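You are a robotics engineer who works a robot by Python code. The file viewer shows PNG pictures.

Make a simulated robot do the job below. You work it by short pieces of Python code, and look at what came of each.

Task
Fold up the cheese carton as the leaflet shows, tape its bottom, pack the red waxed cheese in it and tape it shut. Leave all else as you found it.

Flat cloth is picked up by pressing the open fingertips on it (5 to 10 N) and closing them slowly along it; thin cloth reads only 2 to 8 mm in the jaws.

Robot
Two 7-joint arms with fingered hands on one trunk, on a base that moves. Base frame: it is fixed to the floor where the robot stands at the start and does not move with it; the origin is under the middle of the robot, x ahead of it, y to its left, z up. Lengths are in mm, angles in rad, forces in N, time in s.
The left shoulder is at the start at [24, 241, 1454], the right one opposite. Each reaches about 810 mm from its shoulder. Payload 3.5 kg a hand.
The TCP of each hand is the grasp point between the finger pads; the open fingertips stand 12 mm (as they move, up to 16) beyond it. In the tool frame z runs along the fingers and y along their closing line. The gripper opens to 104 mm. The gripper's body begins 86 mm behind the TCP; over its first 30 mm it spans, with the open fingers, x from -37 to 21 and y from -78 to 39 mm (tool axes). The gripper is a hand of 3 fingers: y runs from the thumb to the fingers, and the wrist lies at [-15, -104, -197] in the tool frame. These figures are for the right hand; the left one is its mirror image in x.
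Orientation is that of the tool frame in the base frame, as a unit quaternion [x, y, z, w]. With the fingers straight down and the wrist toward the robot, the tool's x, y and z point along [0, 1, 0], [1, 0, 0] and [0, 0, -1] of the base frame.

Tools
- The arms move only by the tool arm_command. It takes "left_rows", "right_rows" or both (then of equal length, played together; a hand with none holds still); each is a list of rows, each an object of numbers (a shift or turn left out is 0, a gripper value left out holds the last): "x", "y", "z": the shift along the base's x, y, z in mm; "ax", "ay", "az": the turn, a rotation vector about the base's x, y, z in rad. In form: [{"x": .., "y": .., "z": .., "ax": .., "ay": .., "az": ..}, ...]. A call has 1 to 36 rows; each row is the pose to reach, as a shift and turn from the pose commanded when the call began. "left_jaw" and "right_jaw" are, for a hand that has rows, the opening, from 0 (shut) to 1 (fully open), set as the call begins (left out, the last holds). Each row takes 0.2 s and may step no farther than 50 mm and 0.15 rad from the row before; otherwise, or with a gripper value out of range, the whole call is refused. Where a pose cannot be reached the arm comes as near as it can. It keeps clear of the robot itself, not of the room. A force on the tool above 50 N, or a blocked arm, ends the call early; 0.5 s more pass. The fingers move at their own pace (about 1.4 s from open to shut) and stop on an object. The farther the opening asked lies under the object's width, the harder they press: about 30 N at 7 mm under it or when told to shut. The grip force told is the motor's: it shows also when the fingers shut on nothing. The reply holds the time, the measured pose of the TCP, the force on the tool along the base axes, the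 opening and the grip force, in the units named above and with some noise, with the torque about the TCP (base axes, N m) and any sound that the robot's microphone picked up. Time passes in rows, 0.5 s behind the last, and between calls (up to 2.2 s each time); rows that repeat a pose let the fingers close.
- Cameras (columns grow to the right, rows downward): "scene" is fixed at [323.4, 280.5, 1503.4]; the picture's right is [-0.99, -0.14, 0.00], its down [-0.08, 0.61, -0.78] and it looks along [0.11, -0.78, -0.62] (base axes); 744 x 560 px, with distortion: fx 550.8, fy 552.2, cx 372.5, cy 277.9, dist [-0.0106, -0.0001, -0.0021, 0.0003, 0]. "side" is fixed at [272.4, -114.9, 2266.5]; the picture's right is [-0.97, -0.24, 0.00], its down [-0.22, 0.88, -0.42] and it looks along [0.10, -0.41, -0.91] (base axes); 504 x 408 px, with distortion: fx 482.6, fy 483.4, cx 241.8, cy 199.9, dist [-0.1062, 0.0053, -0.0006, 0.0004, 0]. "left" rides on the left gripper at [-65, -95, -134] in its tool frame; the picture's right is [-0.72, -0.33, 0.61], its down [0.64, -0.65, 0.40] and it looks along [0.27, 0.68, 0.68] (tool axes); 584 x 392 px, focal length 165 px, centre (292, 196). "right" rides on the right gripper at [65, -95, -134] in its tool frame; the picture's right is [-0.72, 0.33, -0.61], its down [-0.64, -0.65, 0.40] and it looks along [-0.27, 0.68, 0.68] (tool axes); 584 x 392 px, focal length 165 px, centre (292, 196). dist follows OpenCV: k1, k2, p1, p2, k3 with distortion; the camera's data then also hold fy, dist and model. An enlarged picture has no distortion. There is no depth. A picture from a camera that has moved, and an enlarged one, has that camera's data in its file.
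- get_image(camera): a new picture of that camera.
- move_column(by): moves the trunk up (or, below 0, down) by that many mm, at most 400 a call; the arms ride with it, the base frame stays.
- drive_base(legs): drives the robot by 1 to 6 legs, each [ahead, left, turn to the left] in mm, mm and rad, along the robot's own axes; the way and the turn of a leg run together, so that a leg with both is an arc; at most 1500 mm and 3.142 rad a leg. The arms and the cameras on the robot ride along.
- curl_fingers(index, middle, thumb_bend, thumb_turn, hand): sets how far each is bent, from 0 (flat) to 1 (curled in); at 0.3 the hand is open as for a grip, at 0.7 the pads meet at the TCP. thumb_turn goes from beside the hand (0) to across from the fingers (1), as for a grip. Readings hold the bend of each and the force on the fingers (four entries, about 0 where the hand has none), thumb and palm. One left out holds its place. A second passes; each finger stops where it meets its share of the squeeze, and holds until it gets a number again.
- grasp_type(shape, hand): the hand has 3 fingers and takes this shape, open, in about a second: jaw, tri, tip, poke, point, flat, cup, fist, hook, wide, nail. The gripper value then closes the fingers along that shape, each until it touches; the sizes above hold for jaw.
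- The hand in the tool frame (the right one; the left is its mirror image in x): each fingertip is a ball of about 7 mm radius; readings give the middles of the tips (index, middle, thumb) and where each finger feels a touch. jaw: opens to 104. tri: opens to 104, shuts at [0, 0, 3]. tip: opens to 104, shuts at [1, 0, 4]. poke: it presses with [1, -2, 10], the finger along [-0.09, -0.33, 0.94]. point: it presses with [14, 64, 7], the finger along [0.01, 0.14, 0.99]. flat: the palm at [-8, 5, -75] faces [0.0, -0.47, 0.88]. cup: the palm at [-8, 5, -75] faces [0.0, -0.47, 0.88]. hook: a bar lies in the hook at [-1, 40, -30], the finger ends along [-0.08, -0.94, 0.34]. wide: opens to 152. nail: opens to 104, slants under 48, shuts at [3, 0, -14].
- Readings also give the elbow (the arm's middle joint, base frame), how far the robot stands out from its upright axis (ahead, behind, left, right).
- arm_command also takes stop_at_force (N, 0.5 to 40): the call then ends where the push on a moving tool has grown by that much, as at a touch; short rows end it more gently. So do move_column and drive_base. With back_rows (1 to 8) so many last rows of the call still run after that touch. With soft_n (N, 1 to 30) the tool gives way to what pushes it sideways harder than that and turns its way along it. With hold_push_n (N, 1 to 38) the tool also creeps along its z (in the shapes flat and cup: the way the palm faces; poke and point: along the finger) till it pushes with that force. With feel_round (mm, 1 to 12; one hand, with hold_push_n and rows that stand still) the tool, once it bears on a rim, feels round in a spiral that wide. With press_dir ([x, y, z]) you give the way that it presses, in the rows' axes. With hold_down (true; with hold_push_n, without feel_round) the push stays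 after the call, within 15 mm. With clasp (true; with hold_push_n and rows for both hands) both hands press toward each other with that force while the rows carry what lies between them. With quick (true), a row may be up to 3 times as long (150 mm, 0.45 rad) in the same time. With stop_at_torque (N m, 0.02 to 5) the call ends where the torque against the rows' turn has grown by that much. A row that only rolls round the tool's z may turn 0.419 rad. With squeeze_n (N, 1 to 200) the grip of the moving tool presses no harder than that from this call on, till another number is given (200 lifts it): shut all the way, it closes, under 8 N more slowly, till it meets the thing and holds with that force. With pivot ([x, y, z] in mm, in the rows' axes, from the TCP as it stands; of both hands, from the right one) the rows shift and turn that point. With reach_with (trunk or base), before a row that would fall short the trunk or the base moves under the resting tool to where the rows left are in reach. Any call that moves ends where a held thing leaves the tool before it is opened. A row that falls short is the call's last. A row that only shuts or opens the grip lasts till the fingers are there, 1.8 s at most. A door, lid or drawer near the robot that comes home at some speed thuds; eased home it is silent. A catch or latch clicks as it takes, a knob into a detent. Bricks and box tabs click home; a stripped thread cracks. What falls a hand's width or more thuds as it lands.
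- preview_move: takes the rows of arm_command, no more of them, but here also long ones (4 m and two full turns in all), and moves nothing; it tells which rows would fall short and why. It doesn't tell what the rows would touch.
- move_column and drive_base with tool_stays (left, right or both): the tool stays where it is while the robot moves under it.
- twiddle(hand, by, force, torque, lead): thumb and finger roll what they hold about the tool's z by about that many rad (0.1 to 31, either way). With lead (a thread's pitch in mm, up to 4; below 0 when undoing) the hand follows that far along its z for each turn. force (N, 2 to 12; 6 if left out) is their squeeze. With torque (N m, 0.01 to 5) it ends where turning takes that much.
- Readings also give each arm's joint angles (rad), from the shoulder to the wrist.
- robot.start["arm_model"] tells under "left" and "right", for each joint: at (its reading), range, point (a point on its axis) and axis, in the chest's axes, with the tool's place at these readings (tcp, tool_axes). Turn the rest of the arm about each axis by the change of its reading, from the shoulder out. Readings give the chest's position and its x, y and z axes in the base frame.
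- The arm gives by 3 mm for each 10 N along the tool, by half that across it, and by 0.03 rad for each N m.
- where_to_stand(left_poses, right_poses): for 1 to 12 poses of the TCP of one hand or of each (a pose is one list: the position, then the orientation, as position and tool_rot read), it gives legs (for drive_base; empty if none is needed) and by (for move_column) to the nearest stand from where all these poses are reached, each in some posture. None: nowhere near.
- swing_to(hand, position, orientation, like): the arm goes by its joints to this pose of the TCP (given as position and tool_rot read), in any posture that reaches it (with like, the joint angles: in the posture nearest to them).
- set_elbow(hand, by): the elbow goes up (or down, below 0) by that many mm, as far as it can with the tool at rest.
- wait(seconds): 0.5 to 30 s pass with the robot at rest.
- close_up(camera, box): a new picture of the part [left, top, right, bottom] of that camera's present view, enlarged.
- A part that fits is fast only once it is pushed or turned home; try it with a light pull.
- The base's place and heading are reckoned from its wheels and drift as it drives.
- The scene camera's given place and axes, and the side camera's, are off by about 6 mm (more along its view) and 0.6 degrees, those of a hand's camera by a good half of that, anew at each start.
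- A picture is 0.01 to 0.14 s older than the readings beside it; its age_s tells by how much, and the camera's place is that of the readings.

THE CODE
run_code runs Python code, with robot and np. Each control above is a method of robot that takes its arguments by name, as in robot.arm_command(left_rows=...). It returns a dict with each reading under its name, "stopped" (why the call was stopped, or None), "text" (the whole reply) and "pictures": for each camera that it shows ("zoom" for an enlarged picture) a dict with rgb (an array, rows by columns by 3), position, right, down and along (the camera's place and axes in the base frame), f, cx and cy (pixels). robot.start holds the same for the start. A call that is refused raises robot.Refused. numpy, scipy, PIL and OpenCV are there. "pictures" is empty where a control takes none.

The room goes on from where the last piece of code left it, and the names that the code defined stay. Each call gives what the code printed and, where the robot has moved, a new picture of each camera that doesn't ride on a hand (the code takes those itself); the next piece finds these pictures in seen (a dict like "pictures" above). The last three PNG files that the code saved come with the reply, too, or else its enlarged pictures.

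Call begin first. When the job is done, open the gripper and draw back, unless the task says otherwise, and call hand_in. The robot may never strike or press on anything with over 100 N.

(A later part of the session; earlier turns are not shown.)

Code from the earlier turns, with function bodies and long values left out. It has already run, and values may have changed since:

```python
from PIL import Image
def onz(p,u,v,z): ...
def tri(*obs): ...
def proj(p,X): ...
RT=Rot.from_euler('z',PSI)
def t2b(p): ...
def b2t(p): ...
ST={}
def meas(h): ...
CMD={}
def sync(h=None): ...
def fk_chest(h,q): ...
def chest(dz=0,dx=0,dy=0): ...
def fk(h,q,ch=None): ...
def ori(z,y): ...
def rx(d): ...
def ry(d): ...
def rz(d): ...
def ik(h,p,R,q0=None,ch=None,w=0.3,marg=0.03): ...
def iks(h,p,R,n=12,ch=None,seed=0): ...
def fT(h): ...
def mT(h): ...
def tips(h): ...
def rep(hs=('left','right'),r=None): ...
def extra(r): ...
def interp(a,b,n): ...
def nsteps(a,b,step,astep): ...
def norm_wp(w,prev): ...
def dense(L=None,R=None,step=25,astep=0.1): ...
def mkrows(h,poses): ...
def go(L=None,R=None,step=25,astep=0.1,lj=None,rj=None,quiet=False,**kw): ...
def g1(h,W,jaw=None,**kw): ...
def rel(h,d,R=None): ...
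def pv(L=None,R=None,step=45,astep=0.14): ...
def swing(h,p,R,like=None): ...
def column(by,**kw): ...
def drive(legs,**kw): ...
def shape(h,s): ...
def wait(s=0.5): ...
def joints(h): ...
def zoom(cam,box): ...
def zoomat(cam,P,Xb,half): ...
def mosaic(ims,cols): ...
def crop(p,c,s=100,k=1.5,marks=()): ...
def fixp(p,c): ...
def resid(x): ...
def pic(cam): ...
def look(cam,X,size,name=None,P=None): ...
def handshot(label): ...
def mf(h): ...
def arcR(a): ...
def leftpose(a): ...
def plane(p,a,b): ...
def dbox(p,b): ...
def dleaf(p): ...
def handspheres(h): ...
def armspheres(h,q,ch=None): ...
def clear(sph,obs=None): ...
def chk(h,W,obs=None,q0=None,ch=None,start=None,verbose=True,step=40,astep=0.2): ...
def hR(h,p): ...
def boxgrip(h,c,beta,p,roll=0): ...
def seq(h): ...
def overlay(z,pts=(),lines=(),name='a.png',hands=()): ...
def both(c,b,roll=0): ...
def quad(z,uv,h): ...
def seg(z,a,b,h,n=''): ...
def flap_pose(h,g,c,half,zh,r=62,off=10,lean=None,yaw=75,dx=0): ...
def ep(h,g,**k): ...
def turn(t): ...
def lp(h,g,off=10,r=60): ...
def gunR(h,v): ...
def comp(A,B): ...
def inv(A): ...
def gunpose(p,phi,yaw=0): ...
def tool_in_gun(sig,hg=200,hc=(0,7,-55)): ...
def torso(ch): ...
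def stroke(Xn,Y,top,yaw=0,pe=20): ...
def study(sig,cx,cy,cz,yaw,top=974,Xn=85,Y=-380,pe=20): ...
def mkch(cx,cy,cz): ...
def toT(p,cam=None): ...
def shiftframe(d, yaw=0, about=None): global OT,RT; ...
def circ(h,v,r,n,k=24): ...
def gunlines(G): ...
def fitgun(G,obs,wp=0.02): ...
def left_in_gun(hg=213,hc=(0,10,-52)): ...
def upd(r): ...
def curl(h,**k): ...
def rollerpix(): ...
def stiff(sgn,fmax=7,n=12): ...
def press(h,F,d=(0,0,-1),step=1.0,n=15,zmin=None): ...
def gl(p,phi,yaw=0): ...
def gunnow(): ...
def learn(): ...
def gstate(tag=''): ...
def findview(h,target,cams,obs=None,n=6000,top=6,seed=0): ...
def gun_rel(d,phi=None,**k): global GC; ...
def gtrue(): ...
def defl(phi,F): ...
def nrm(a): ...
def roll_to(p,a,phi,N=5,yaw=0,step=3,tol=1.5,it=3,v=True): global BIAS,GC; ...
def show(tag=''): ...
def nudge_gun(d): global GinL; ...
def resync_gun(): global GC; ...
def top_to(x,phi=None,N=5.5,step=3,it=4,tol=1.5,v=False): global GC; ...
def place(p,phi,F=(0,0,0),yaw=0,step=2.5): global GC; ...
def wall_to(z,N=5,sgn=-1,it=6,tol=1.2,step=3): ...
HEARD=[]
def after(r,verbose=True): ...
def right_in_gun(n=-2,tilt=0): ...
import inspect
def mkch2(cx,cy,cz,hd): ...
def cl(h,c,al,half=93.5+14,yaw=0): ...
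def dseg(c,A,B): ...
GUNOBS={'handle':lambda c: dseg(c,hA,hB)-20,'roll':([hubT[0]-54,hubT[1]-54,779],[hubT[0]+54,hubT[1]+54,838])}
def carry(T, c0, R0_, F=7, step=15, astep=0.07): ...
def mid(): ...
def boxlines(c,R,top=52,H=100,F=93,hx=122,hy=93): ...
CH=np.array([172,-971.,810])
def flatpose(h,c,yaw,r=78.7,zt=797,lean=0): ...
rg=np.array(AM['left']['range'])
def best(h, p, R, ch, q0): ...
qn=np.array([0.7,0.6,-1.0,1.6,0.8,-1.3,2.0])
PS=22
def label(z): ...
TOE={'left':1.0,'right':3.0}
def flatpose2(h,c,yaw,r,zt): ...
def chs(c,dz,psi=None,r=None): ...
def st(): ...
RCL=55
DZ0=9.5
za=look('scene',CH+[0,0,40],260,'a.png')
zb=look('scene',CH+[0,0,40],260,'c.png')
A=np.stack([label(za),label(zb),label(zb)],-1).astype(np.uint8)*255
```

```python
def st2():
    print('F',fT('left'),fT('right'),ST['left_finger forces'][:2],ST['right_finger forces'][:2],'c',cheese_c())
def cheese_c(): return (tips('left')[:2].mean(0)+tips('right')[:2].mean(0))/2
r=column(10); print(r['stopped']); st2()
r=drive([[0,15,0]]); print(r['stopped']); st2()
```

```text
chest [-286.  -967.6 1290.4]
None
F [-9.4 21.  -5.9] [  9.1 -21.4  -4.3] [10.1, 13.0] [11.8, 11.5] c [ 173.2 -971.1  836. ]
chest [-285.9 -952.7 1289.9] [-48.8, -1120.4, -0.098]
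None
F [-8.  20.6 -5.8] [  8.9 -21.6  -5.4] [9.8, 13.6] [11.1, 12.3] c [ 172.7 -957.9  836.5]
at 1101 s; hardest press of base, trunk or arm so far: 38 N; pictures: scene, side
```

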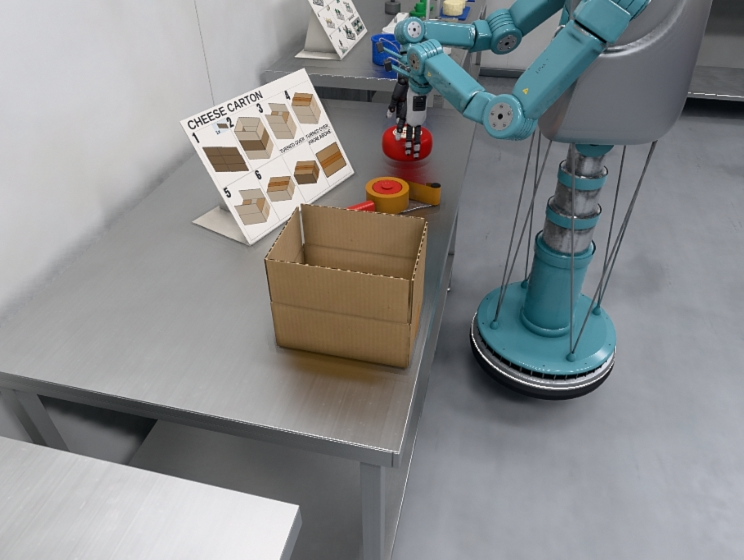

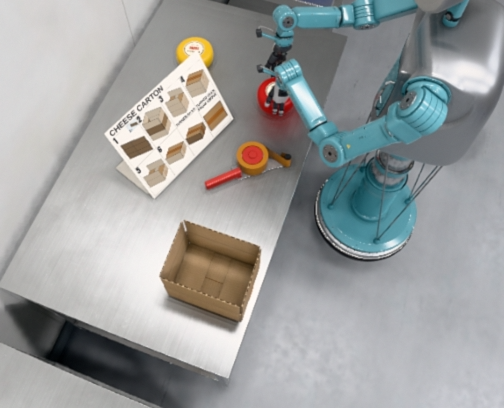

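```python
def basepose():
    x,y,th=ST['robot x, y, heading']; p=b2t([x,y,0]); return p[:2], th-RT.as_rotvec()[2]
def R2(a): return np.array([[np.cos(a),-np.sin(a)],[np.sin(a),np.cos(a)]])
r=column(195); print(r['stopped']); st2()
b,th=basepose(); off=R2(-th)@(cheese_c()[:2]-b); print(b,th,off)
if not r['stopped'] and cheese_c()[2]>1020:
    tgt=np.array([147,-268.])-R2(0.5)@off; print('base target',tgt)
    assert tgt[0]<-258
    d=R2(-th)@(tgt-b)
    r=drive([[float(d[0]),float(d[1]),0],[0,0,float(0.5-th)]]); print(r['stopped']); st2(); print(basepose())
    z=look('side',[147,-261,980],480); overlay(z,hands=['left','right'],name='b.png')
    z2=look('scene',[147,-261,1000],420); overlay(z2,hands=['left','right'],name='a.png')
    zl=look('left',[147,-261,900],420,'c.png')
```

```text
!! heard: thud
chest [-309.1 -953.3 1484.4]
None
F [-0.3  0.4  0.5] [ 0.   0.  -0.1] [0.1, 0.1] [0.1, 0.1] c [ 171.2 -956.3 1030.1]
[-312.  -952.7] -0.0020000000000000157 [483.2  -2.6]
base target [-278.3 -497.3]
chest [-275.9 -507.1 1483.9] [23.9, -682.7, 0.408]
None
F [ 0.6 -0.  -0.4] [ 0.7 -0.2  0.5] [0.1, 0.0] [0.0, 0.0] c [ 146.7 -275.4 1032. ]
(array([-281.7, -510.2]), np.float64(0.504))
at 1108 s; hardest press of base, trunk or arm so far: 38 N; pictures: scene, side, b.png, a.png, c.png
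```

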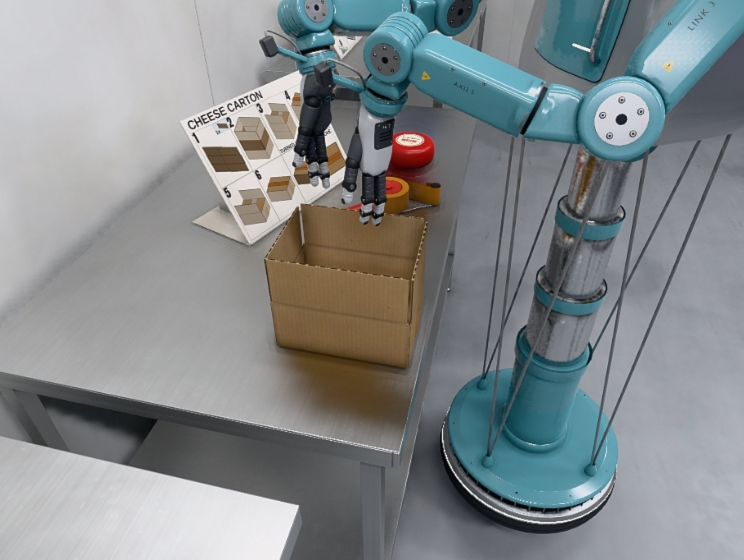

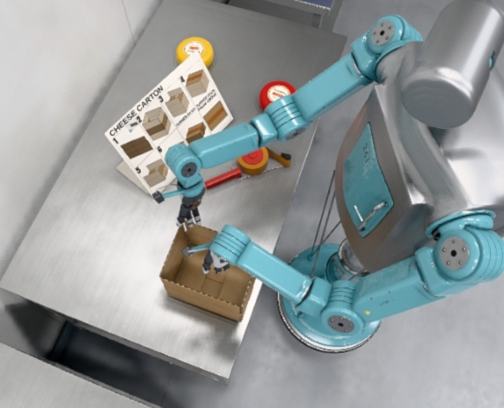

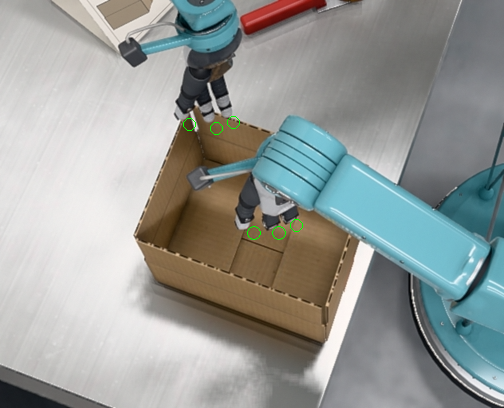

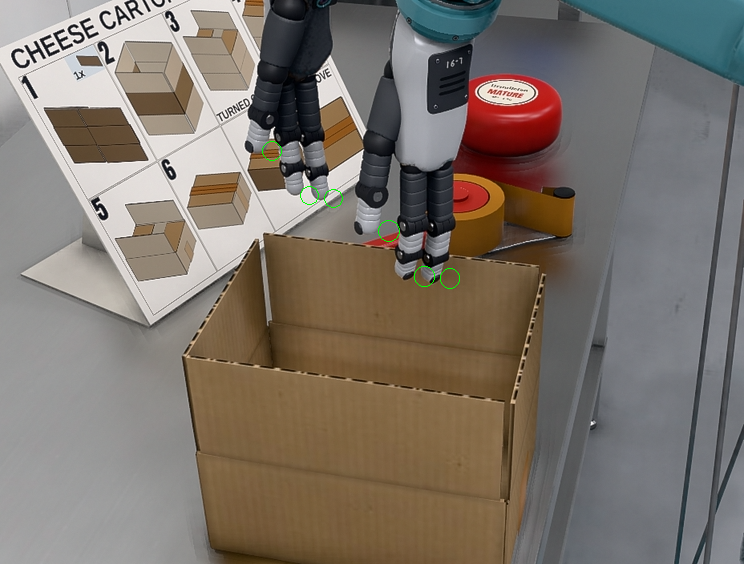

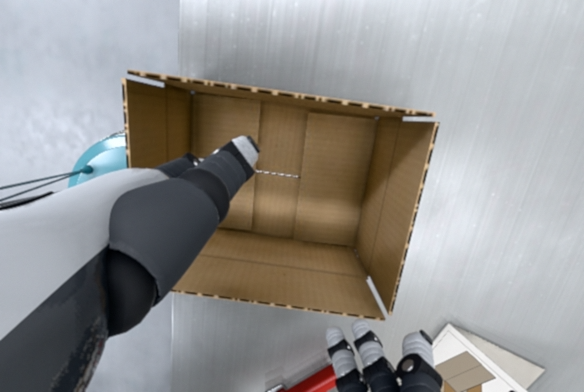

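```python
print(HEARD[-3:])
L_,R_=tips('left')[:2].mean(0),tips('right')[:2].mean(0); print(L_,R_,np.linalg.norm(L_-R_),np.degrees(np.arctan2(*(L_-R_)[1::-1])))
rep(); joints('left'); joints('right')
a,ra=tri((z2,431,274),(z,291,216)); b_,rb=tri((z2,320,189),(z,226,112)); c_,rc=tri((z2,366,225),(z,244,220)); d_,rd=tri((z2,255,145),(z,183,113))
print(a-tips('left')[1],ra,b_-tips('right')[1],rb,c_-tips('left')[2],rc,d_-tips('right')[2],rd)
zc2=look('scene',[165,-965,820],200,'a.png'); zc=look('side',[165,-965,830],260,'b.png')
```

```text
['heard: snap', 'heard: thud']
[  89.5 -228.6 1032.1] [ 203.9 -322.3 1031.9] 147.8517518926905 140.7054650332028
L p [ 146.5 -273.  1106.1] err [0. 0. 0.] rot [0. 0. 0.] F [ 0.6 -0.  -0.4] M [-0.04, -0.02, 0.02] w 96.1 g 0.0 ff [0.1, 0.0, 0.0, 0.1, 0.0, 0.0]
R p [ 151.6 -274.2 1106.5] err [0. 0. 0.] rot [0. 0. 0.] F [ 0.7 -0.2  0.5] M [0.0, -0.01, -0.01] w 0.0 g 0.1 ff [0.0, 0.0, 0.0, 0.1, 0.0, 0.0]
left [0.57, 0.09, -0.63, 1.47, 0.59, -1.55, 2.65] margin [1.72, 0.5, 1.93, 1.04, 2.27, 0.46, 0.35] elbow [-225.7 -189.6 1238.9]
right [0.76, -0.05, -0.4, 1.01, 0.61, -1.7, 1.68] margin [1.91, 0.35, 2.17, 0.98, 2.25, 0.31, 1.33] elbow [  40.3 -569.3 1280. ]
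[13.2 -9.4 -4.3] [2.8, 2.8] [13.2 -8.6  2.5] [0.3, 0.3] [ 17.6 -10.8  -3.9] [1.6, 1.6] [ 15.3 -11.   -2.2] [1.8, 1.8]
at 1108 s; hardest press of base, trunk or arm so far: 38 N; pictures: a.png, b.png
```

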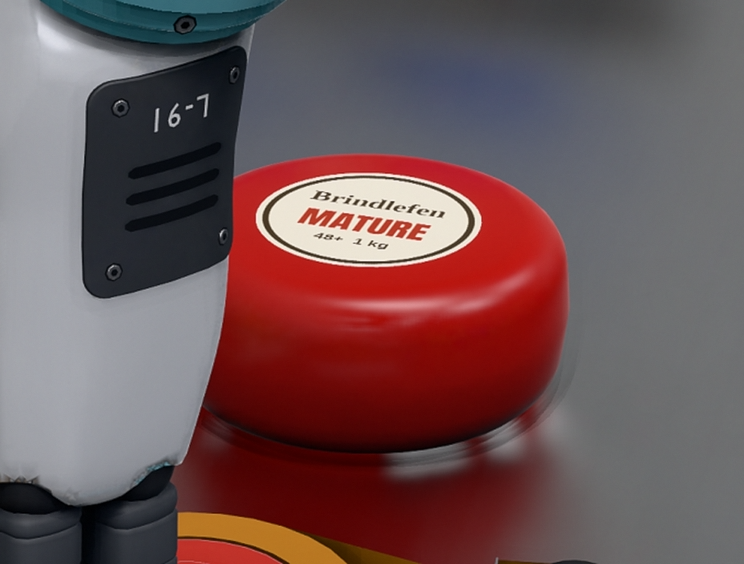

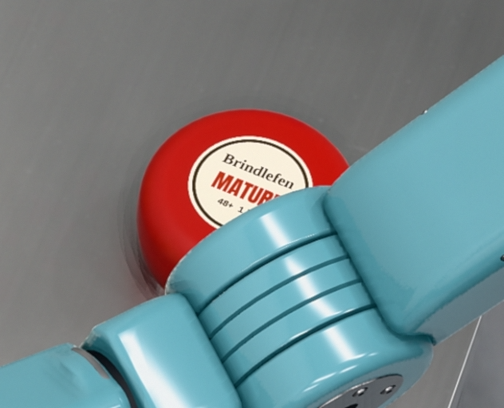

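```python
shiftframe([14,-10]); print(chest()[0],basepose())
ct,res=tri((zc2,369,219),(zc,253,186)); print(ct,res)
print(onz(zc2,369,219,840.7),onz(zc,253,186,840.7))
for psi in [12,20]:
  for cz in [1340,1380,1420]:
    for D in [400,440,480]:
      for dy in [0,-40]:
        ch=mkch2(-D,dy,cz,0); o=[]
        for h in ['left','right']:
            q=qn; ms=[]
            for zt in [803,920,1035]:
                q,e,m=best(h,*flatpose(h,[0,0],psi,r=70,zt=zt),ch,q); ms.append(round(float(m if e<2 else -e),2))
            o.append('%s %s'%(h[0],ms))
        print(psi,cz,D,dy,' | '.join(o))
```

```text
[-261.9 -517.1 1483.9] (array([-267.7, -520.2]), np.float64(0.504))
[ 167.3 -973.2  840.1] [0.7, 0.7]
[ 167.9 -971.9  840.7] [ 166.5 -972.8  840.7]
12 1340 400 0 l [0.57, 0.33, 0.03] | r [0.76, 0.62, 0.49]
12 1340 400 -40 l [0.62, 0.34, 0.03] | r [0.68, 0.57, 0.41]
12 1340 440 0 l [0.6, 0.37, 0.05] | r [0.69, 0.7, 0.6]
12 1340 440 -40 l [0.66, 0.38, 0.09] | r [0.61, 0.69, 0.56]
12 1340 480 0 l [0.61, 0.42, 0.15] | r [0.6, 0.76, 0.7]
12 1340 480 -40 l [0.68, 0.44, 0.2] | r [0.48, 0.66, 0.7]
12 1380 400 0 l [0.61, 0.42, 0.1] | r [0.7, 0.7, 0.5]
12 1380 400 -40 l [0.68, 0.45, 0.1] | r [0.64, 0.66, 0.44]
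12 1380 440 0 l [0.61, 0.45, 0.16] | r [0.64, 0.79, 0.63]
12 1380 440 -40 l [0.69, 0.49, 0.18] | r [0.53, 0.71, 0.58]
12 1380 480 0 l [0.61, 0.5, 0.24] | r [0.47, 0.72, 0.72]
12 1380 480 -40 l [0.7, 0.54, 0.27] | r [0.26, 0.62, 0.7]
12 1420 400 0 l [0.62, 0.5, 0.24] | r [0.66, 0.75, 0.56]
12 1420 400 -40 l [0.7, 0.53, 0.23] | r [0.56, 0.69, 0.51]
12 1420 440 0 l [0.61, 0.53, 0.29] | r [0.53, 0.78, 0.68]
12 1420 440 -40 l [0.7, 0.58, 0.29] | r [0.39, 0.67, 0.63]
12 1420 480 0 l [0.57, 0.52, 0.34] | r [-9.86, 0.67, 0.78]
12 1420 480 -40 l [0.66, 0.61, 0.36] | r [-16.58, 0.56, 0.68]
20 1340 400 0 l [0.5, 0.27, 0.03] | r [0.72, 0.7, 0.67]
20 1340 400 -40 l [0.55, 0.27, 0.03] | r [0.66, 0.71, 0.63]
20 1340 440 0 l [0.51, 0.31, 0.03] | r [0.66, 0.7, 0.7]
20 1340 440 -40 l [0.57, 0.34, 0.03] | r [0.55, 0.7, 0.7]
20 1340 480 0 l [0.52, 0.33, 0.07] | r [0.5, 0.7, 0.7]
20 1340 480 -40 l [0.6, 0.38, 0.06] | r [0.35, 0.6, 0.66]
20 1380 400 0 l [0.52, 0.37, 0.09] | r [0.68, 0.7, 0.69]
20 1380 400 -40 l [0.6, 0.37, 0.09] | r [0.59, 0.74, 0.64]
20 1380 440 0 l [0.53, 0.38, 0.12] | r [0.58, 0.77, 0.7]
20 1380 440 -40 l [0.6, 0.43, 0.13] | r [0.45, 0.67, 0.73]
20 1380 480 0 l [0.53, 0.41, 0.17] | r [-4.31, 0.66, 0.7]
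20 1380 480 -40 l [0.61, 0.46, 0.18] | r [-10.85, 0.55, 0.65]
20 1420 400 0 l [0.53, 0.44, 0.19] | r [0.61, 0.82, 0.7]
20 1420 400 -40 l [0.62, 0.49, 0.2] | r [0.49, 0.71, 0.69]
20 1420 440 0 l [0.53, 0.45, 0.23] | r [0.39, 0.73, 0.75]
20 1420 440 -40 l [0.62, 0.5, 0.27] | r [-4.23, 0.62, 0.72]
20 1420 480 0 l [0.53, 0.48, 0.26] | r [-20.22, 0.6, 0.74]
20 1420 480 -40 l [0.62, 0.53, 0.31] | r [-26.9, 0.47, 0.62]
at 1108 s; hardest press of base, trunk or arm so far: 38 N; pictures: none, as the robot has not moved
```

```python
CH=np.array([167.3,-972.5,810.]); PS=50
def drive_to(xy,hd=None,**kw):
    b,th=basepose(); d=R2(-th)@(np.array(xy,float)-b); legs=[[float(d[0]),float(d[1]),0.]]
    if hd is not None and abs(hd-th)>0.005: legs.append([0,0,float(hd-th)])
    r=drive(legs,**kw); print('base',basepose()); return r
drive_to([-264,-1200])
column(-100)
c=chest()[0]; print(R2(-0.504)@(CH[:2]-c[:2]))
W={h:[flatpose2(h,CH,PS,100,900),flatpose2(h,CH,PS,95,800),flatpose2(h,CH,PS,56,806),flatpose2(h,CH,PS,56,1025),flatpose2(h,CH,PS,56,810)] for h in ['left','right']}
for h in W: chk(h,W[h],obs=GUNOBS)
pv(L=W['left'],R=W['right'],step=25)
go(L=W['left'][:1],R=W['right'][:1],step=15)
z2=look('scene',CH+[0,0,70],300); overlay(z2,hands=['right','left'],name='a.png')
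z=look('side',CH+[0,0,50],340); overlay(z,hands=['right','left'],name='b.png')
```

```text
chest [ -261.3 -1188.5  1483.7] [-33.8, -1352.7, 0.418]
base (array([ -260.9, -1192.6]), np.float64(0.514))
chest [ -254.5 -1183.4  1383.6]
[471.2 -19. ]
l [ 142.3 -950.6  984. ] err 0.0 marg 0.41 j7 [(193, 'knuck', 'roll'), (195, 'knuck', 'table')] elb [-239. -863. 1122.]
l [ 146.1 -953.9  884. ] err 0.0 marg 0.50 j2 [(95, 'knuck', 'table'), (136, 'palm', 'table')] elb [-236. -884. 1116.]
l [ 176.  -978.9  890. ] err 0.0 marg 0.41 j2 [(101, 'knuck', 'table'), (142, 'palm', 'table')] elb [-205. -896. 1129.]
l [ 176.  -978.9 1109. ] err 0.0 marg 0.22 j7 [(137, 'knuck', 'table'), (173, 'knuck', 'roll')] elb [-173. -864. 1163.]
l [ 176.  -978.9  894. ] err 0.0 marg 0.42 j2 [(105, 'knuck', 'table'), (146, 'palm', 'table')] elb [-205. -895. 1129.]
r [ 194.7 -991.6  984. ] err 0.0 marg 0.27 j6 [(169, 'cam', 'leaflet'), (195, 'knuck', 'table')] elb [   52. -1256.  1168.]
r [ 190.9 -988.4  884. ] err 0.6 marg 0.16 j4 [(95, 'knuck', 'table'), (136, 'palm', 'table')] elb [   84. -1228.  1220.]
r [ 161.  -963.3  890. ] err 0.0 marg 0.24 j2 [(101, 'knuck', 'table'), (142, 'palm', 'table')] elb [   48. -1230.  1181.]
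r [ 161.  -963.3 1109. ] err 0.0 marg 0.03 j6 [(137, 'knuck', 'table'), (162, 'cam', 'leaflet')] elb [   76. -1258.  1188.]
r [ 161.  -963.3  894. ] err 0.0 marg 0.32 j2 [(105, 'knuck', 'table'), (146, 'palm', 'table')] elb [   57. -1244.  1180.]
PV 28 every row is in reach
left fingertips at the last pose, as now bent (base frame): [[382.0, -1127.0, 821.0], [366.0, -1143.0, 810.0], [401.0, -1107.0, 866.0]]
right fingertips at the last pose, as now bent (base frame): [[461.0, -1207.0, 820.0], [445.0, -1222.0, 809.0], [485.0, -1190.0, 866.0]]
L p [ 142.4 -951.6  983.7] err [ 0.1 -0.9 -0.3] rot [-0.1 -0.   0.1] F [ 0.   0.8 -0.8] M [-0.01, 0.03, 0.02] w 96.1 g 0.0 ff [0.0, 0.0, 0.0, 0.0, 0.0, 0.1]
R p [ 196.  -991.3  983.6] err [ 1.3  0.3 -0.4] rot [0.3 0.1 0.1] F [0.7 0.4 0.3] M [0.01, 0.02, -0.03] w 0.0 g 0.0 ff [0.1, 0.0, 0.0, 0.0, 0.1, 0.0]
at 1115 s; hardest press of base, trunk or arm so far: 38 N; pictures: scene, side, a.png, b.png
```

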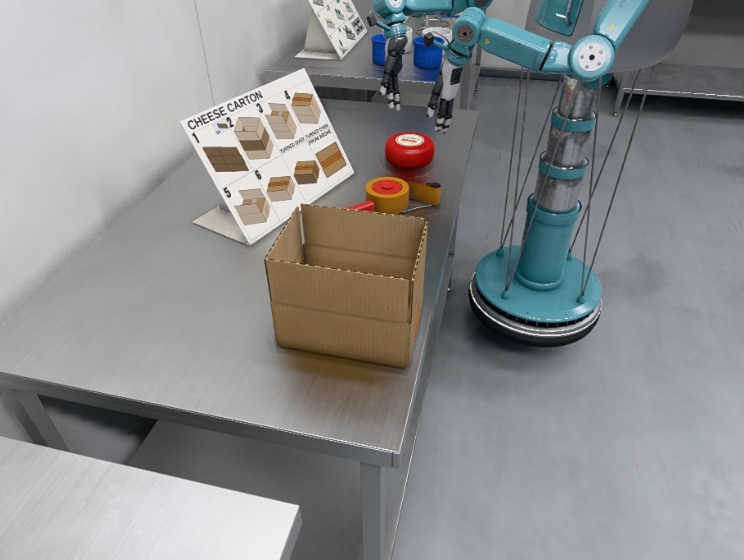

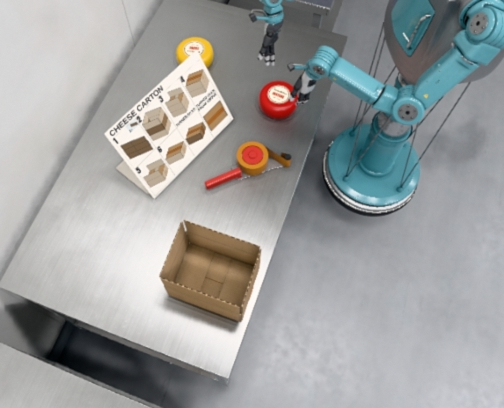

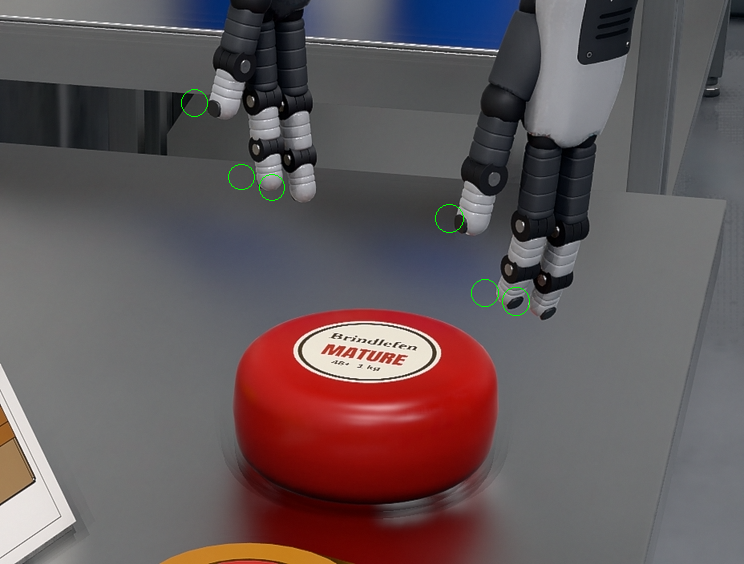

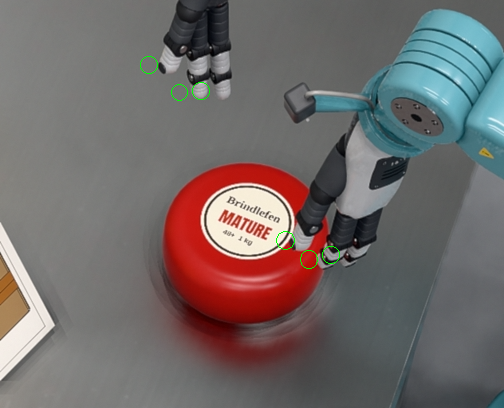

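```python
E=[]
for h,i,uv2,uv in [('right',1,(303,188),(222,90)),('right',0,(271,179),(201,91)),('right',2,(225,104),(169,63)),('left',2,(476,221),(304,240)),('left',1,(543,305),(350,256))]:
    X,res=tri((z2,*uv2),(z,*uv)); E.append(X-tips(h)[i]); print(h,i,E[-1],res)
E=np.mean(E,0); print(E)
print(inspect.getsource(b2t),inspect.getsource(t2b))
p0=tips('right')[1].copy()
yaw=np.degrees(E[0]/711)
shiftframe([0,0],yaw=yaw,about=[147,-261,0]); print(yaw,tips('right')[1]-p0)
d=E-(tips('right')[1]-p0); shiftframe(d[:2]); print(d,tips('right')[1]-p0,basepose())
overlay(z2,hands=['right','left'],name='a.png'); overlay(z,hands=['right','left'],name='b.png')
```

```text
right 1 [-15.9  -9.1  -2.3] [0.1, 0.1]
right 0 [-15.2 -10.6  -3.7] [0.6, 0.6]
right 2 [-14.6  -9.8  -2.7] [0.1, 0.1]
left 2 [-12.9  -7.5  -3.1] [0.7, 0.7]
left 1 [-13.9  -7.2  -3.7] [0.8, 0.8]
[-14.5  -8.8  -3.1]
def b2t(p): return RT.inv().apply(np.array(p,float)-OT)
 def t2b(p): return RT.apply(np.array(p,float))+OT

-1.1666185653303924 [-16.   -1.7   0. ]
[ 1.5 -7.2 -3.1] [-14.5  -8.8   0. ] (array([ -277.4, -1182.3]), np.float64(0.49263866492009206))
at 1115 s; hardest press of base, trunk or arm so far: 38 N; pictures: a.png, b.png
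```

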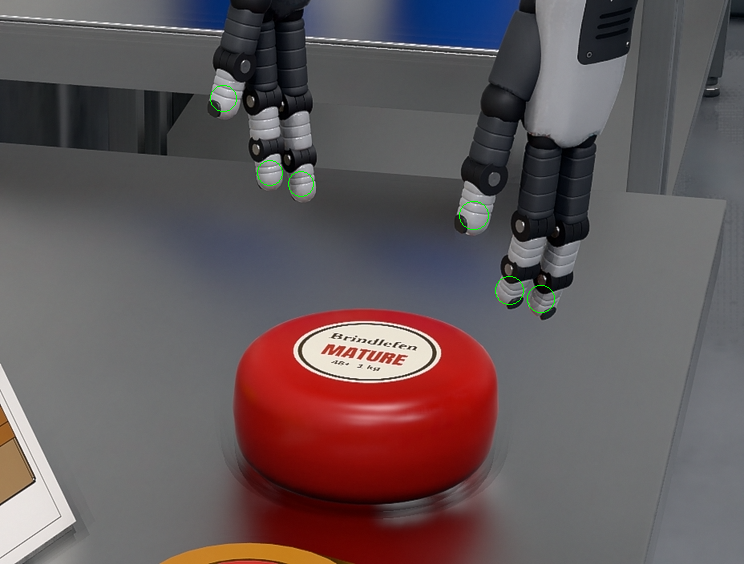

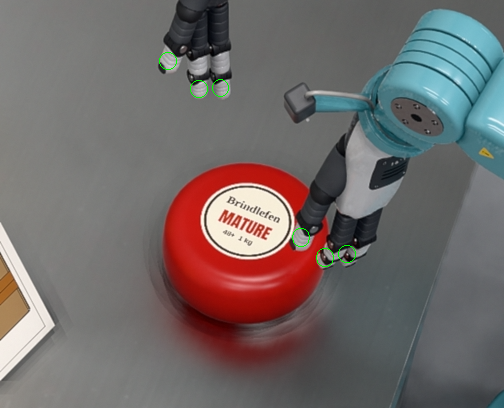

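```python
shiftframe([0,2]); PS=49.5
drive_to([-260,-1190])
W={h:[flatpose2(h,CH,PS,97,870),flatpose2(h,CH,PS,92,802),flatpose2(h,CH,PS,56,806),flatpose2(h,CH,PS,56,1025),flatpose2(h,CH,PS,56,810)] for h in ['left','right']}
t=pv(L=W['left'],R=W['right'],step=25)
if 'every row' in t:
    go(L=W['left'][:1],R=W['right'][:1],step=12)
    z2=look('scene',CH+[0,0,70],300); overlay(z2,hands=['right','left'],name='a.png')
    z=look('side',CH+[0,0,50],340); overlay(z,hands=['right','left'],name='b.png')
    def chs(c,dz,psi=None,r=None):
        psi=PS if psi is None else psi; r=RCL if r is None else r
        return dict(L=[flatpose2('left',c,psi,r,798+dz)],R=[flatpose2('right',c,psi,r,798+dz)])
    go(**chs(CH,3,r=92),step=6,stop_at_force=5); joints('left'); joints('right')
    for r_ in [84,80,77,74]:
        go(**chs(CH,3,r=r_),step=2.5,quiet=True); st()
```

```text
chest [ -255.4 -1190.9  1383.9] [-17.3, -1361.5, 0.415]
base (array([ -261.2, -1196.8]), np.float64(0.49063866492009206))
PV 25 right hand would fall short: row 5 (row 5: the arm is stretched; short by 9.0 mm and 0.0 rad; another posture of the arm reaches the last pose; with reach_with the robot looks for a place from which the rows are in reach)
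left fingertips at the last pose, as now bent (base frame): [[395.0, -1121.0, 822.0], [379.0, -1138.0, 810.0], [414.0, -1101.0, 867.0]]
right fingertips at the last pose, as now bent (base frame): [[474.0, -1202.0, 821.0], [458.0, -1217.0, 810.0], [497.0, -1184.0, 867.0]]
at 1117 s; hardest press of base, trunk or arm so far: 38 N; pictures: scene, side
```

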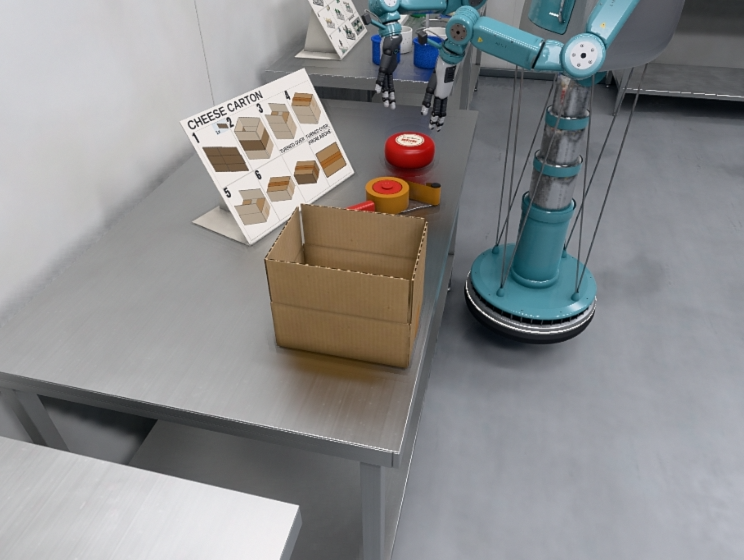

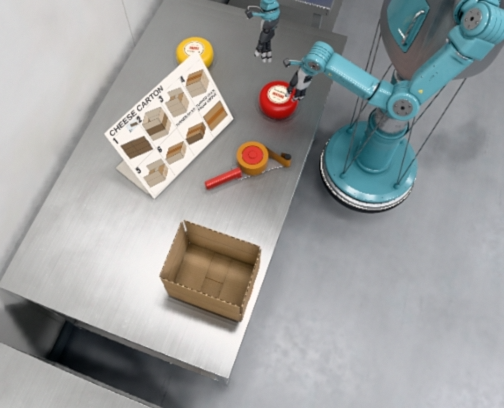

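```python
drive_to([-261,-1172]); column(-12)
W={h:[flatpose2(h,CH,PS,97,870),flatpose2(h,CH,PS,92,802),flatpose2(h,CH,PS,56,806),flatpose2(h,CH,PS,56,1022),flatpose2(h,CH,PS,56,810)] for h in ['left','right']}
for h in W: chk(h,W[h],obs=GUNOBS)
t=pv(L=W['left'],R=W['right'],step=25)
def chs(c,dz,psi=None,r=None):
    psi=PS if psi is None else psi; r=RCL if r is None else r
    return dict(L=[flatpose2('left',c,psi,r,798+dz)],R=[flatpose2('right',c,psi,r,798+dz)])
if 'every row' in t:
    go(L=W['left'][:1],R=W['right'][:1],step=12)
    z2=look('scene',CH+[0,0,70],300); overlay(z2,hands=['right','left'],name='a.png')
    z=look('side',CH+[0,0,50],340); overlay(z,hands=['right','left'],name='b.png')
```

```text
chest [ -254.8 -1165.4  1384.4] [-13.8, -1336.7, 0.415]
base (array([ -259.6, -1171.8]), np.float64(0.49063866492009206))
chest [ -251.7 -1165.1  1373.2]
l [ 144.8 -952.4  954. ] err 0.0 marg 0.25 j2 [(165, 'knuck', 'table'), (173, 'knuck', 'roll')] elb [-231. -942. 1093.]
l [ 148.6 -955.6  886. ] err 0.0 marg 0.25 j2 [(97, 'knuck', 'table'), (138, 'knuck', 'roll')] elb [-231. -942. 1093.]
l [ 175.9 -979.   890. ] err 0.0 marg 0.18 j2 [(101, 'knuck', 'table'), (142, 'palm', 'table')] elb [-205. -950. 1105.]
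l [ 175.9 -979.  1106. ] err 0.0 marg 0.05 j6 [(137, 'knuck', 'table'), (173, 'knuck', 'roll')] elb [-159. -953. 1136.]
l [ 175.9 -979.   894. ] err 0.0 marg 0.18 j2 [(105, 'knuck', 'table'), (146, 'palm', 'table')] elb [-206. -951. 1105.]
r [ 192.3 -989.9  954. ] err 0.0 marg 0.30 j6 [(159, 'cam', 'leaflet'), (165, 'knuck', 'table')] elb [   49. -1255.  1148.]
r [ 188.5 -986.6  886. ] err 0.0 marg 0.33 j2 [(97, 'knuck', 'table'), (138, 'palm', 'table')] elb [   57. -1243.  1161.]
r [ 161.1 -963.3  890. ] err 0.0 marg 0.28 j2 [(101, 'knuck', 'table'), (142, 'palm', 'table')] elb [   37. -1236.  1149.]
r [ 161.1 -963.3 1106. ] err 0.0 marg 0.03 j6 [(137, 'knuck', 'table'), (162, 'cam', 'leaflet')] elb [   86. -1263.  1177.]
r [ 161.1 -963.3  894. ] err 0.0 marg 0.40 j2 [(105, 'knuck', 'table'), (146, 'palm', 'table')] elb [   56. -1256.  1153.]
PV 24 every row is in reach
left fingertips at the last pose, as now bent (base frame): [[395.0, -1122.0, 821.0], [379.0, -1139.0, 810.0], [414.0, -1102.0, 867.0]]
right fingertips at the last pose, as now bent (base frame): [[474.0, -1202.0, 821.0], [458.0, -1217.0, 809.0], [497.0, -1185.0, 866.0]]
L p [ 145.1 -951.5  953.8] err [ 0.4  0.9 -0.2] rot [-0.1 -0.1  0.1] F [-0.8 -0.6  0.1] M [-0.04, -0.05, 0.01] w 96.1 g 0.0 ff [0.0, 0.1, 0.1, 0.0, 0.0, 0.0]
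R p [ 193.4 -989.4  953.7] err [ 1.1  0.5 -0.3] rot [ 0.3 -0.  -0.2] F [-0.4  0.5 -0.1] M [0.02, 0.02, -0.06] w 0.0 g 0.1 ff [0.0, 0.0, 0.1, 0.0, 0.0, 0.0]
at 1120 s; hardest press of base, trunk or arm so far: 38 N; pictures: scene, side, a.png, b.png
```

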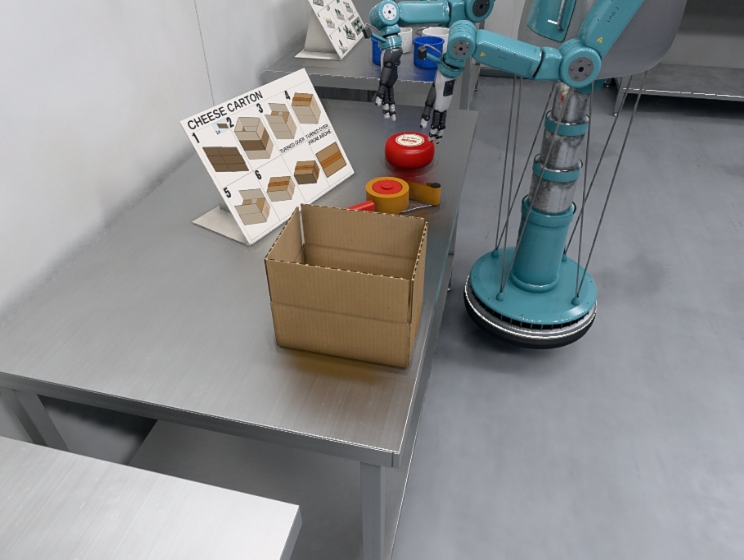

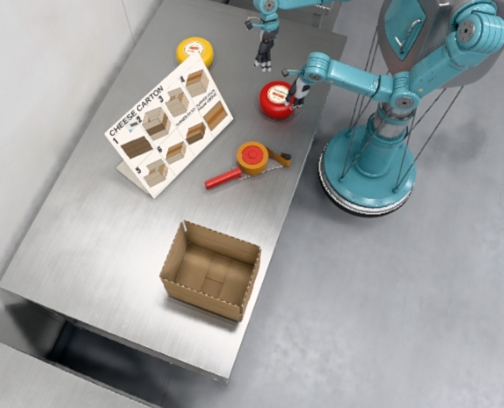

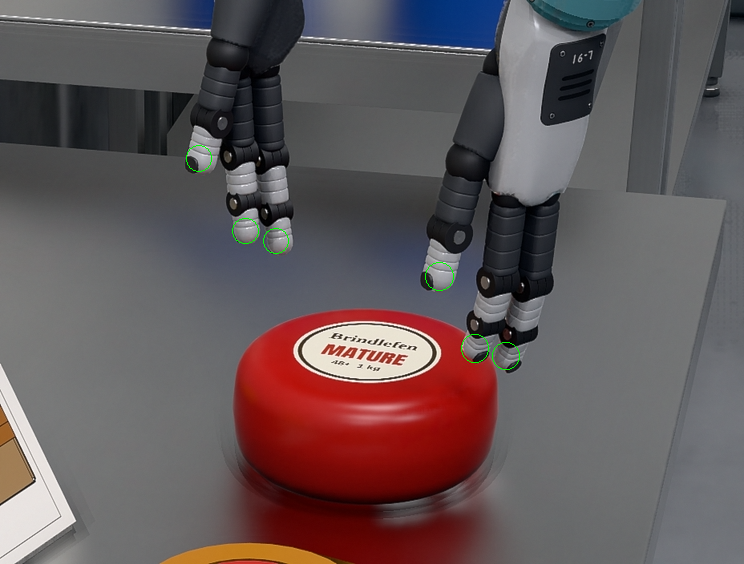

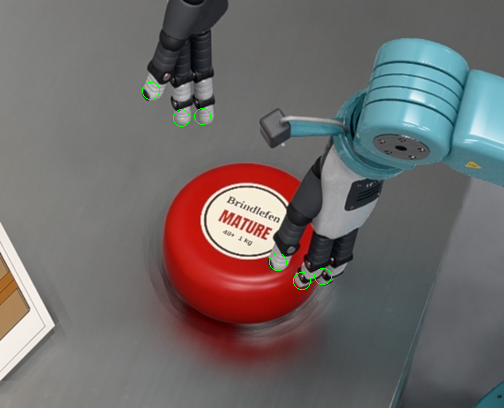

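```python
for h,by in [('left',45),('right',50)]:
    r=after(robot.set_elbow(hand=h,by=by)); joints(h)
sync()
for dz,r_ in [(80,70),(150,56),(222,56),(150,56),(80,70),(70,92)]:
    go(**chs(CH,dz,r=r_),step=12,quiet=True)
    e=[(meas(h)[0]-CMD[h][0]).round(1) for h in ['left','right']]
    m=[np.minimum(np.array(ST[h+'_joint angles'])-rg[:,0],rg[:,1]-np.array(ST[h+'_joint angles'])).round(2).tolist() for h in ['left','right']]
    print(dz,e,m,chest()[0])
```

```text
left [0.61, 0.3, -0.92, 1.55, 0.76, -1.27, 2.81] margin [1.76, 0.7, 1.65, 0.97, 2.1, 0.74, 0.2] elbow [-228.8 -802.5 1131.5]
right [0.91, 0.3, -1.02, 1.0, 1.29, -1.35, 1.74] margin [2.06, 0.7, 1.55, 0.96, 1.57, 0.65, 1.26] elbow [  121.  -1312.9  1192.6]
80 [array([ 0.4, -1.2,  0.3]), array([ 0.2, -1.2,  0.7])] [[1.8, 0.63, 1.64, 1.03, 2.12, 0.72, 0.18], [2.05, 0.69, 1.54, 1.05, 1.6, 0.64, 1.17]] [ -252.7 -1165.6  1372.4]
150 [array([-0.3, -1.8, -0.1]), array([-1.8, -1.4,  0.7])] [[1.89, 0.61, 1.67, 0.92, 2.08, 0.56, 0.09], [2.02, 0.73, 1.58, 1.22, 1.58, 0.51, 1.0]] [ -252.5 -1165.7  1372. ]
222 [array([-0. , -0.4,  0. ]), array([-1.1, -2.1,  0.5])] [[1.98, 0.59, 1.73, 0.82, 2.01, 0.38, 0.02], [1.92, 0.75, 1.61, 1.11, 1.51, 0.4, 0.89]] [ -252.6 -1165.7  1372.7]
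150 [array([ 0.9, -1.1, -0.5]), array([-1.2, -1.8, -0.6])] [[1.89, 0.6, 1.67, 0.92, 2.08, 0.56, 0.1], [2.01, 0.73, 1.57, 1.22, 1.58, 0.52, 1.01]] [ -252.6 -1165.7  1372.2]
80 [array([-0.4, -1.5, -0.2]), array([ 0.9, -3.7, -0.6])] [[1.79, 0.63, 1.63, 1.03, 2.12, 0.73, 0.18], [2.04, 0.68, 1.56, 1.05, 1.61, 0.64, 1.19]] [ -252.5 -1165.8  1372.7]
70 [array([ 1.6, -1.3, -0.9]), array([ 0.5, -2.3, -0.7])] [[1.75, 0.68, 1.65, 0.99, 2.11, 0.75, 0.21], [2.04, 0.69, 1.57, 0.98, 1.6, 0.65, 1.27]] [ -252.7 -1165.6  1372.7]
at 1132 s; hardest press of base, trunk or arm so far: 38 N; pictures: scene, side
```

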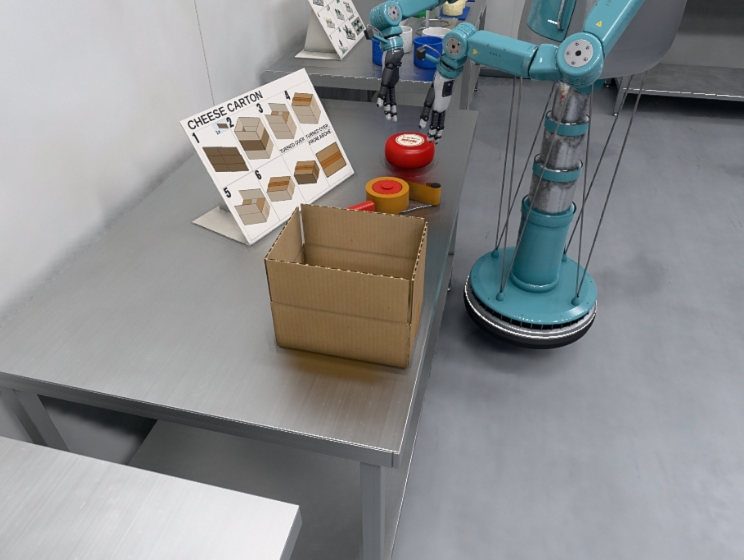

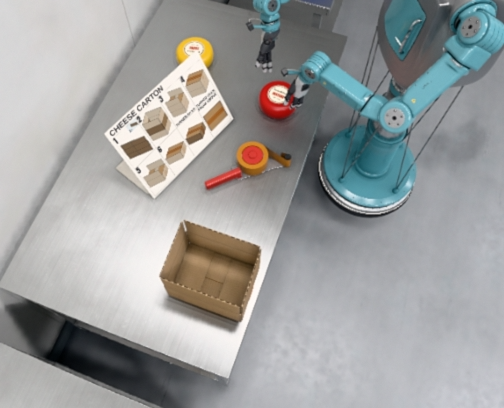

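```python
r=after(robot.set_elbow(hand='left',by=-18)); joints('left')
go(**chs(CH,3,r=92),step=6,stop_at_force=5); joints('left'); joints('right')
for r_ in [84,80,77,74,68,62,57]:
    go(**chs(CH,3+max(0,74-r_)*0.25,r=r_),step=2.5,quiet=True); print(r_,end=' '); st()
za=look('scene',CH+[0,0,40],260,'a.png'); print(cheese_c())
```

```text
left [0.52, 0.21, -0.77, 1.52, 0.66, -1.34, 2.7] margin [1.67, 0.61, 1.8, 0.99, 2.2, 0.67, 0.3] elbow [-230.9 -831.7 1113.5]
L p [ 149.1 -955.8  883.6] err [ 0.5 -0.2 -1.4] rot [0.  0.  0.1] F [-0.3 -0.1  0.4] M [0.01, 0.02, 0.01] w 96.1 g 0.1 ff [0.0, 0.0, 0.0, 0.0, 0.0, 0.1]
R p [ 186.7 -989.1  884.6] err [-1.8 -2.5 -0.4] rot [ 0.3 -0.   0.3] F [-0.2  0.3 -0.4] M [0.03, 0.01, 0.02] w 0.0 g 0.0 ff [0.1, 0.1, 0.0, 0.1, 0.1, 0.0]
left [0.48, 0.16, -0.78, 1.3, 0.64, -1.15, 2.59] margin [1.63, 0.56, 1.78, 1.21, 2.22, 0.86, 0.41] elbow [-229.9 -849.5 1109. ]
right [0.87, 0.15, -0.98, 0.66, 1.25, -1.23, 1.51] margin [2.02, 0.55, 1.58, 0.63, 1.61, 0.78, 1.49] elbow [   95.5 -1275.9  1180.7]
84 F [0.  0.2 0.4] [ 0.1 -0.1 -0.1] [0.1, 0.0] [0.1, 0.0] z 802.3 802.1
80 F [-0.1  0.1 -0.2] [-0.1 -0.1  0. ] [0.1, 0.1] [0.1, 0.0] z 801.1 801.7
77 F [ 0.2 -0.2  0.1] [-0.2 -0.2 -0. ] [0.1, 0.1] [0.0, 0.3] z 800.6 801.0
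74 F [-1.4  1.7  0.8] [ 1.  -0.8 -0.4] [1.5, 1.3] [0.9, 0.2] z 801.8 800.5
68 F [-5.   3.9 -1.9] [ 4.3 -4.  -1.4] [2.8, 4.2] [3.7, 3.4] z 800.3 799.8
62 F [-10.1   7.4  -1.4] [ 8.9 -7.7 -3. ] [6.3, 6.8] [7.2, 5.4] z 802.3 803.0
  FAR right [  9.2 -11.   -3.2]
57 F [-13.8  12.1  -3.4] [ 13.2 -11.9  -4.4] [10.9, 7.6] [9.4, 8.9] z 802.9 805.5
[ 166.9 -974.6  809.6]
at 1147 s; hardest press of base, trunk or arm so far: 38 N; pictures: scene, side, a.png
```

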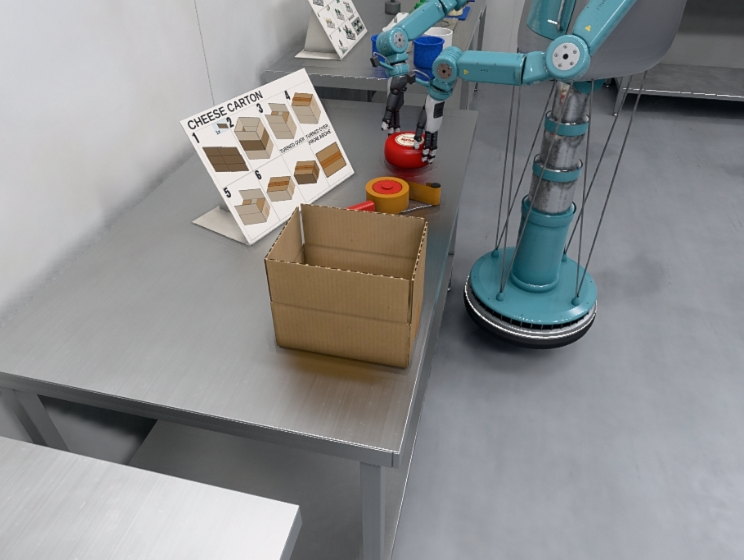

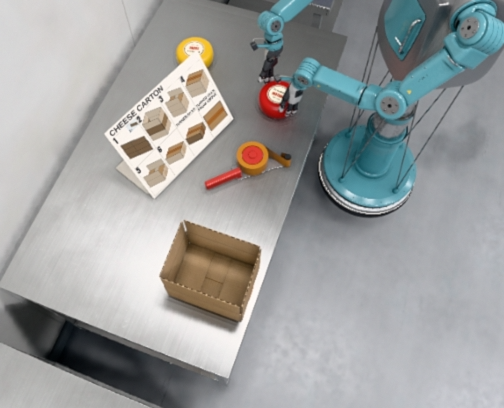

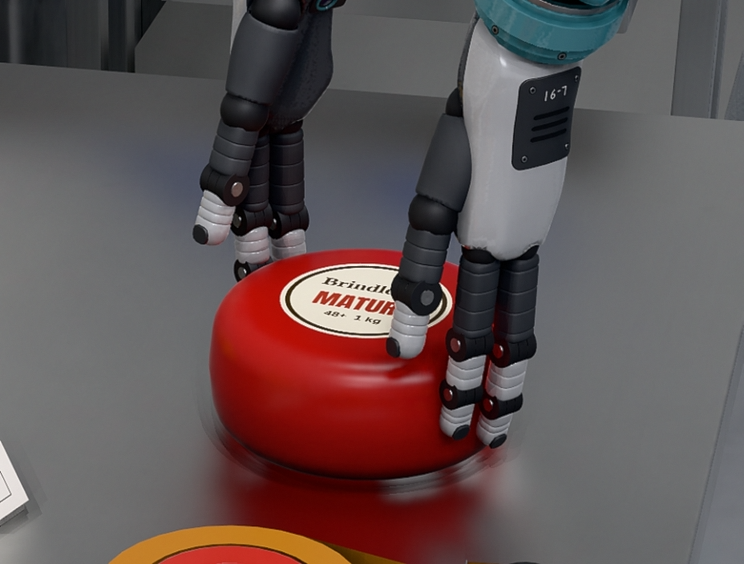

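```python
RCL=54; DZ0=8
def sq():
    f=np.array(ST['left_finger forces'][:2]+ST['right_finger forces'][:2]); w=-(fT('left')[2]+fT('right')[2]); print('fingers',f,'weight %.1f'%w,'c',cheese_c()); return f.sum()>30 and w>6
def move2(d,step=8,dpsi=0):
    # the same shift for both hands, from the commanded poses; a turn is about the cheese
    c=(CMD['left'][0]+CMD['right'][0])/2; Q=rz(dpsi)
    W={h:[(c+np.array(d,float)+Q.apply(CMD[h][0]-c),Q*CMD[h][1])] for h in ['left','right']}
    P=dense(W['left'],W['right'],step,0.03); assert len(P['left'])<=36
    r=after(robot.arm_command(left_rows=mkrows('left',P['left']),right_rows=mkrows('right',P['right'])))
    for h in P: CMD[h]=P[h][-1]
    if r['stopped']: print('STOPPED',r['stopped'])
    return sq()
def drive2(dxy):
    off={h:comp(inv(meas(h)),CMD[h]) for h in ['left','right']}
    b,th=basepose(); d=R2(-th)@np.array(dxy,float)
    r=after(robot.drive_base(legs=[[float(d[0]),float(d[1]),0]]))
    for h in off: CMD[h]=comp(meas(h),off[h])
    print('stopped',r['stopped'],'base',basepose()); return sq()
go(**chs(CH,DZ0),step=2,quiet=True)
ok=move2([0,0,15],step=3)
za=look('scene',cheese_c()+[0,0,20],260,'a.png')
ok=ok and drive2([-5,-140])
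ok=ok and drive2([0,140])
zb=look('scene',cheese_c()+[0,0,20],260,'b.png'); print(ok)
```

```text
FAR left [-9.1  9.1 -7.7]
  FAR right [  9.7 -12.3  -2.6]
fingers [13.   9.4 12.3 10. ] weight 10.1 c [ 167.1 -975.4  824.1]
stopped None base (array([ -270.6, -1312.8]), np.float64(0.49563866492009206))
fingers [13.8  8.5 13.5  8.9] weight 9.6 c [  161.8 -1113.1   824.5]
stopped None base (array([ -268. , -1171.1]), np.float64(0.49663866492009207))
fingers [1.3 1.8 0.  3.1] weight -0.7 c [ 160.3 -972.   825.2]
False
at 1161 s; hardest press of base, trunk or arm so far: 38 N; pictures: scene, side, a.png, b.png
```

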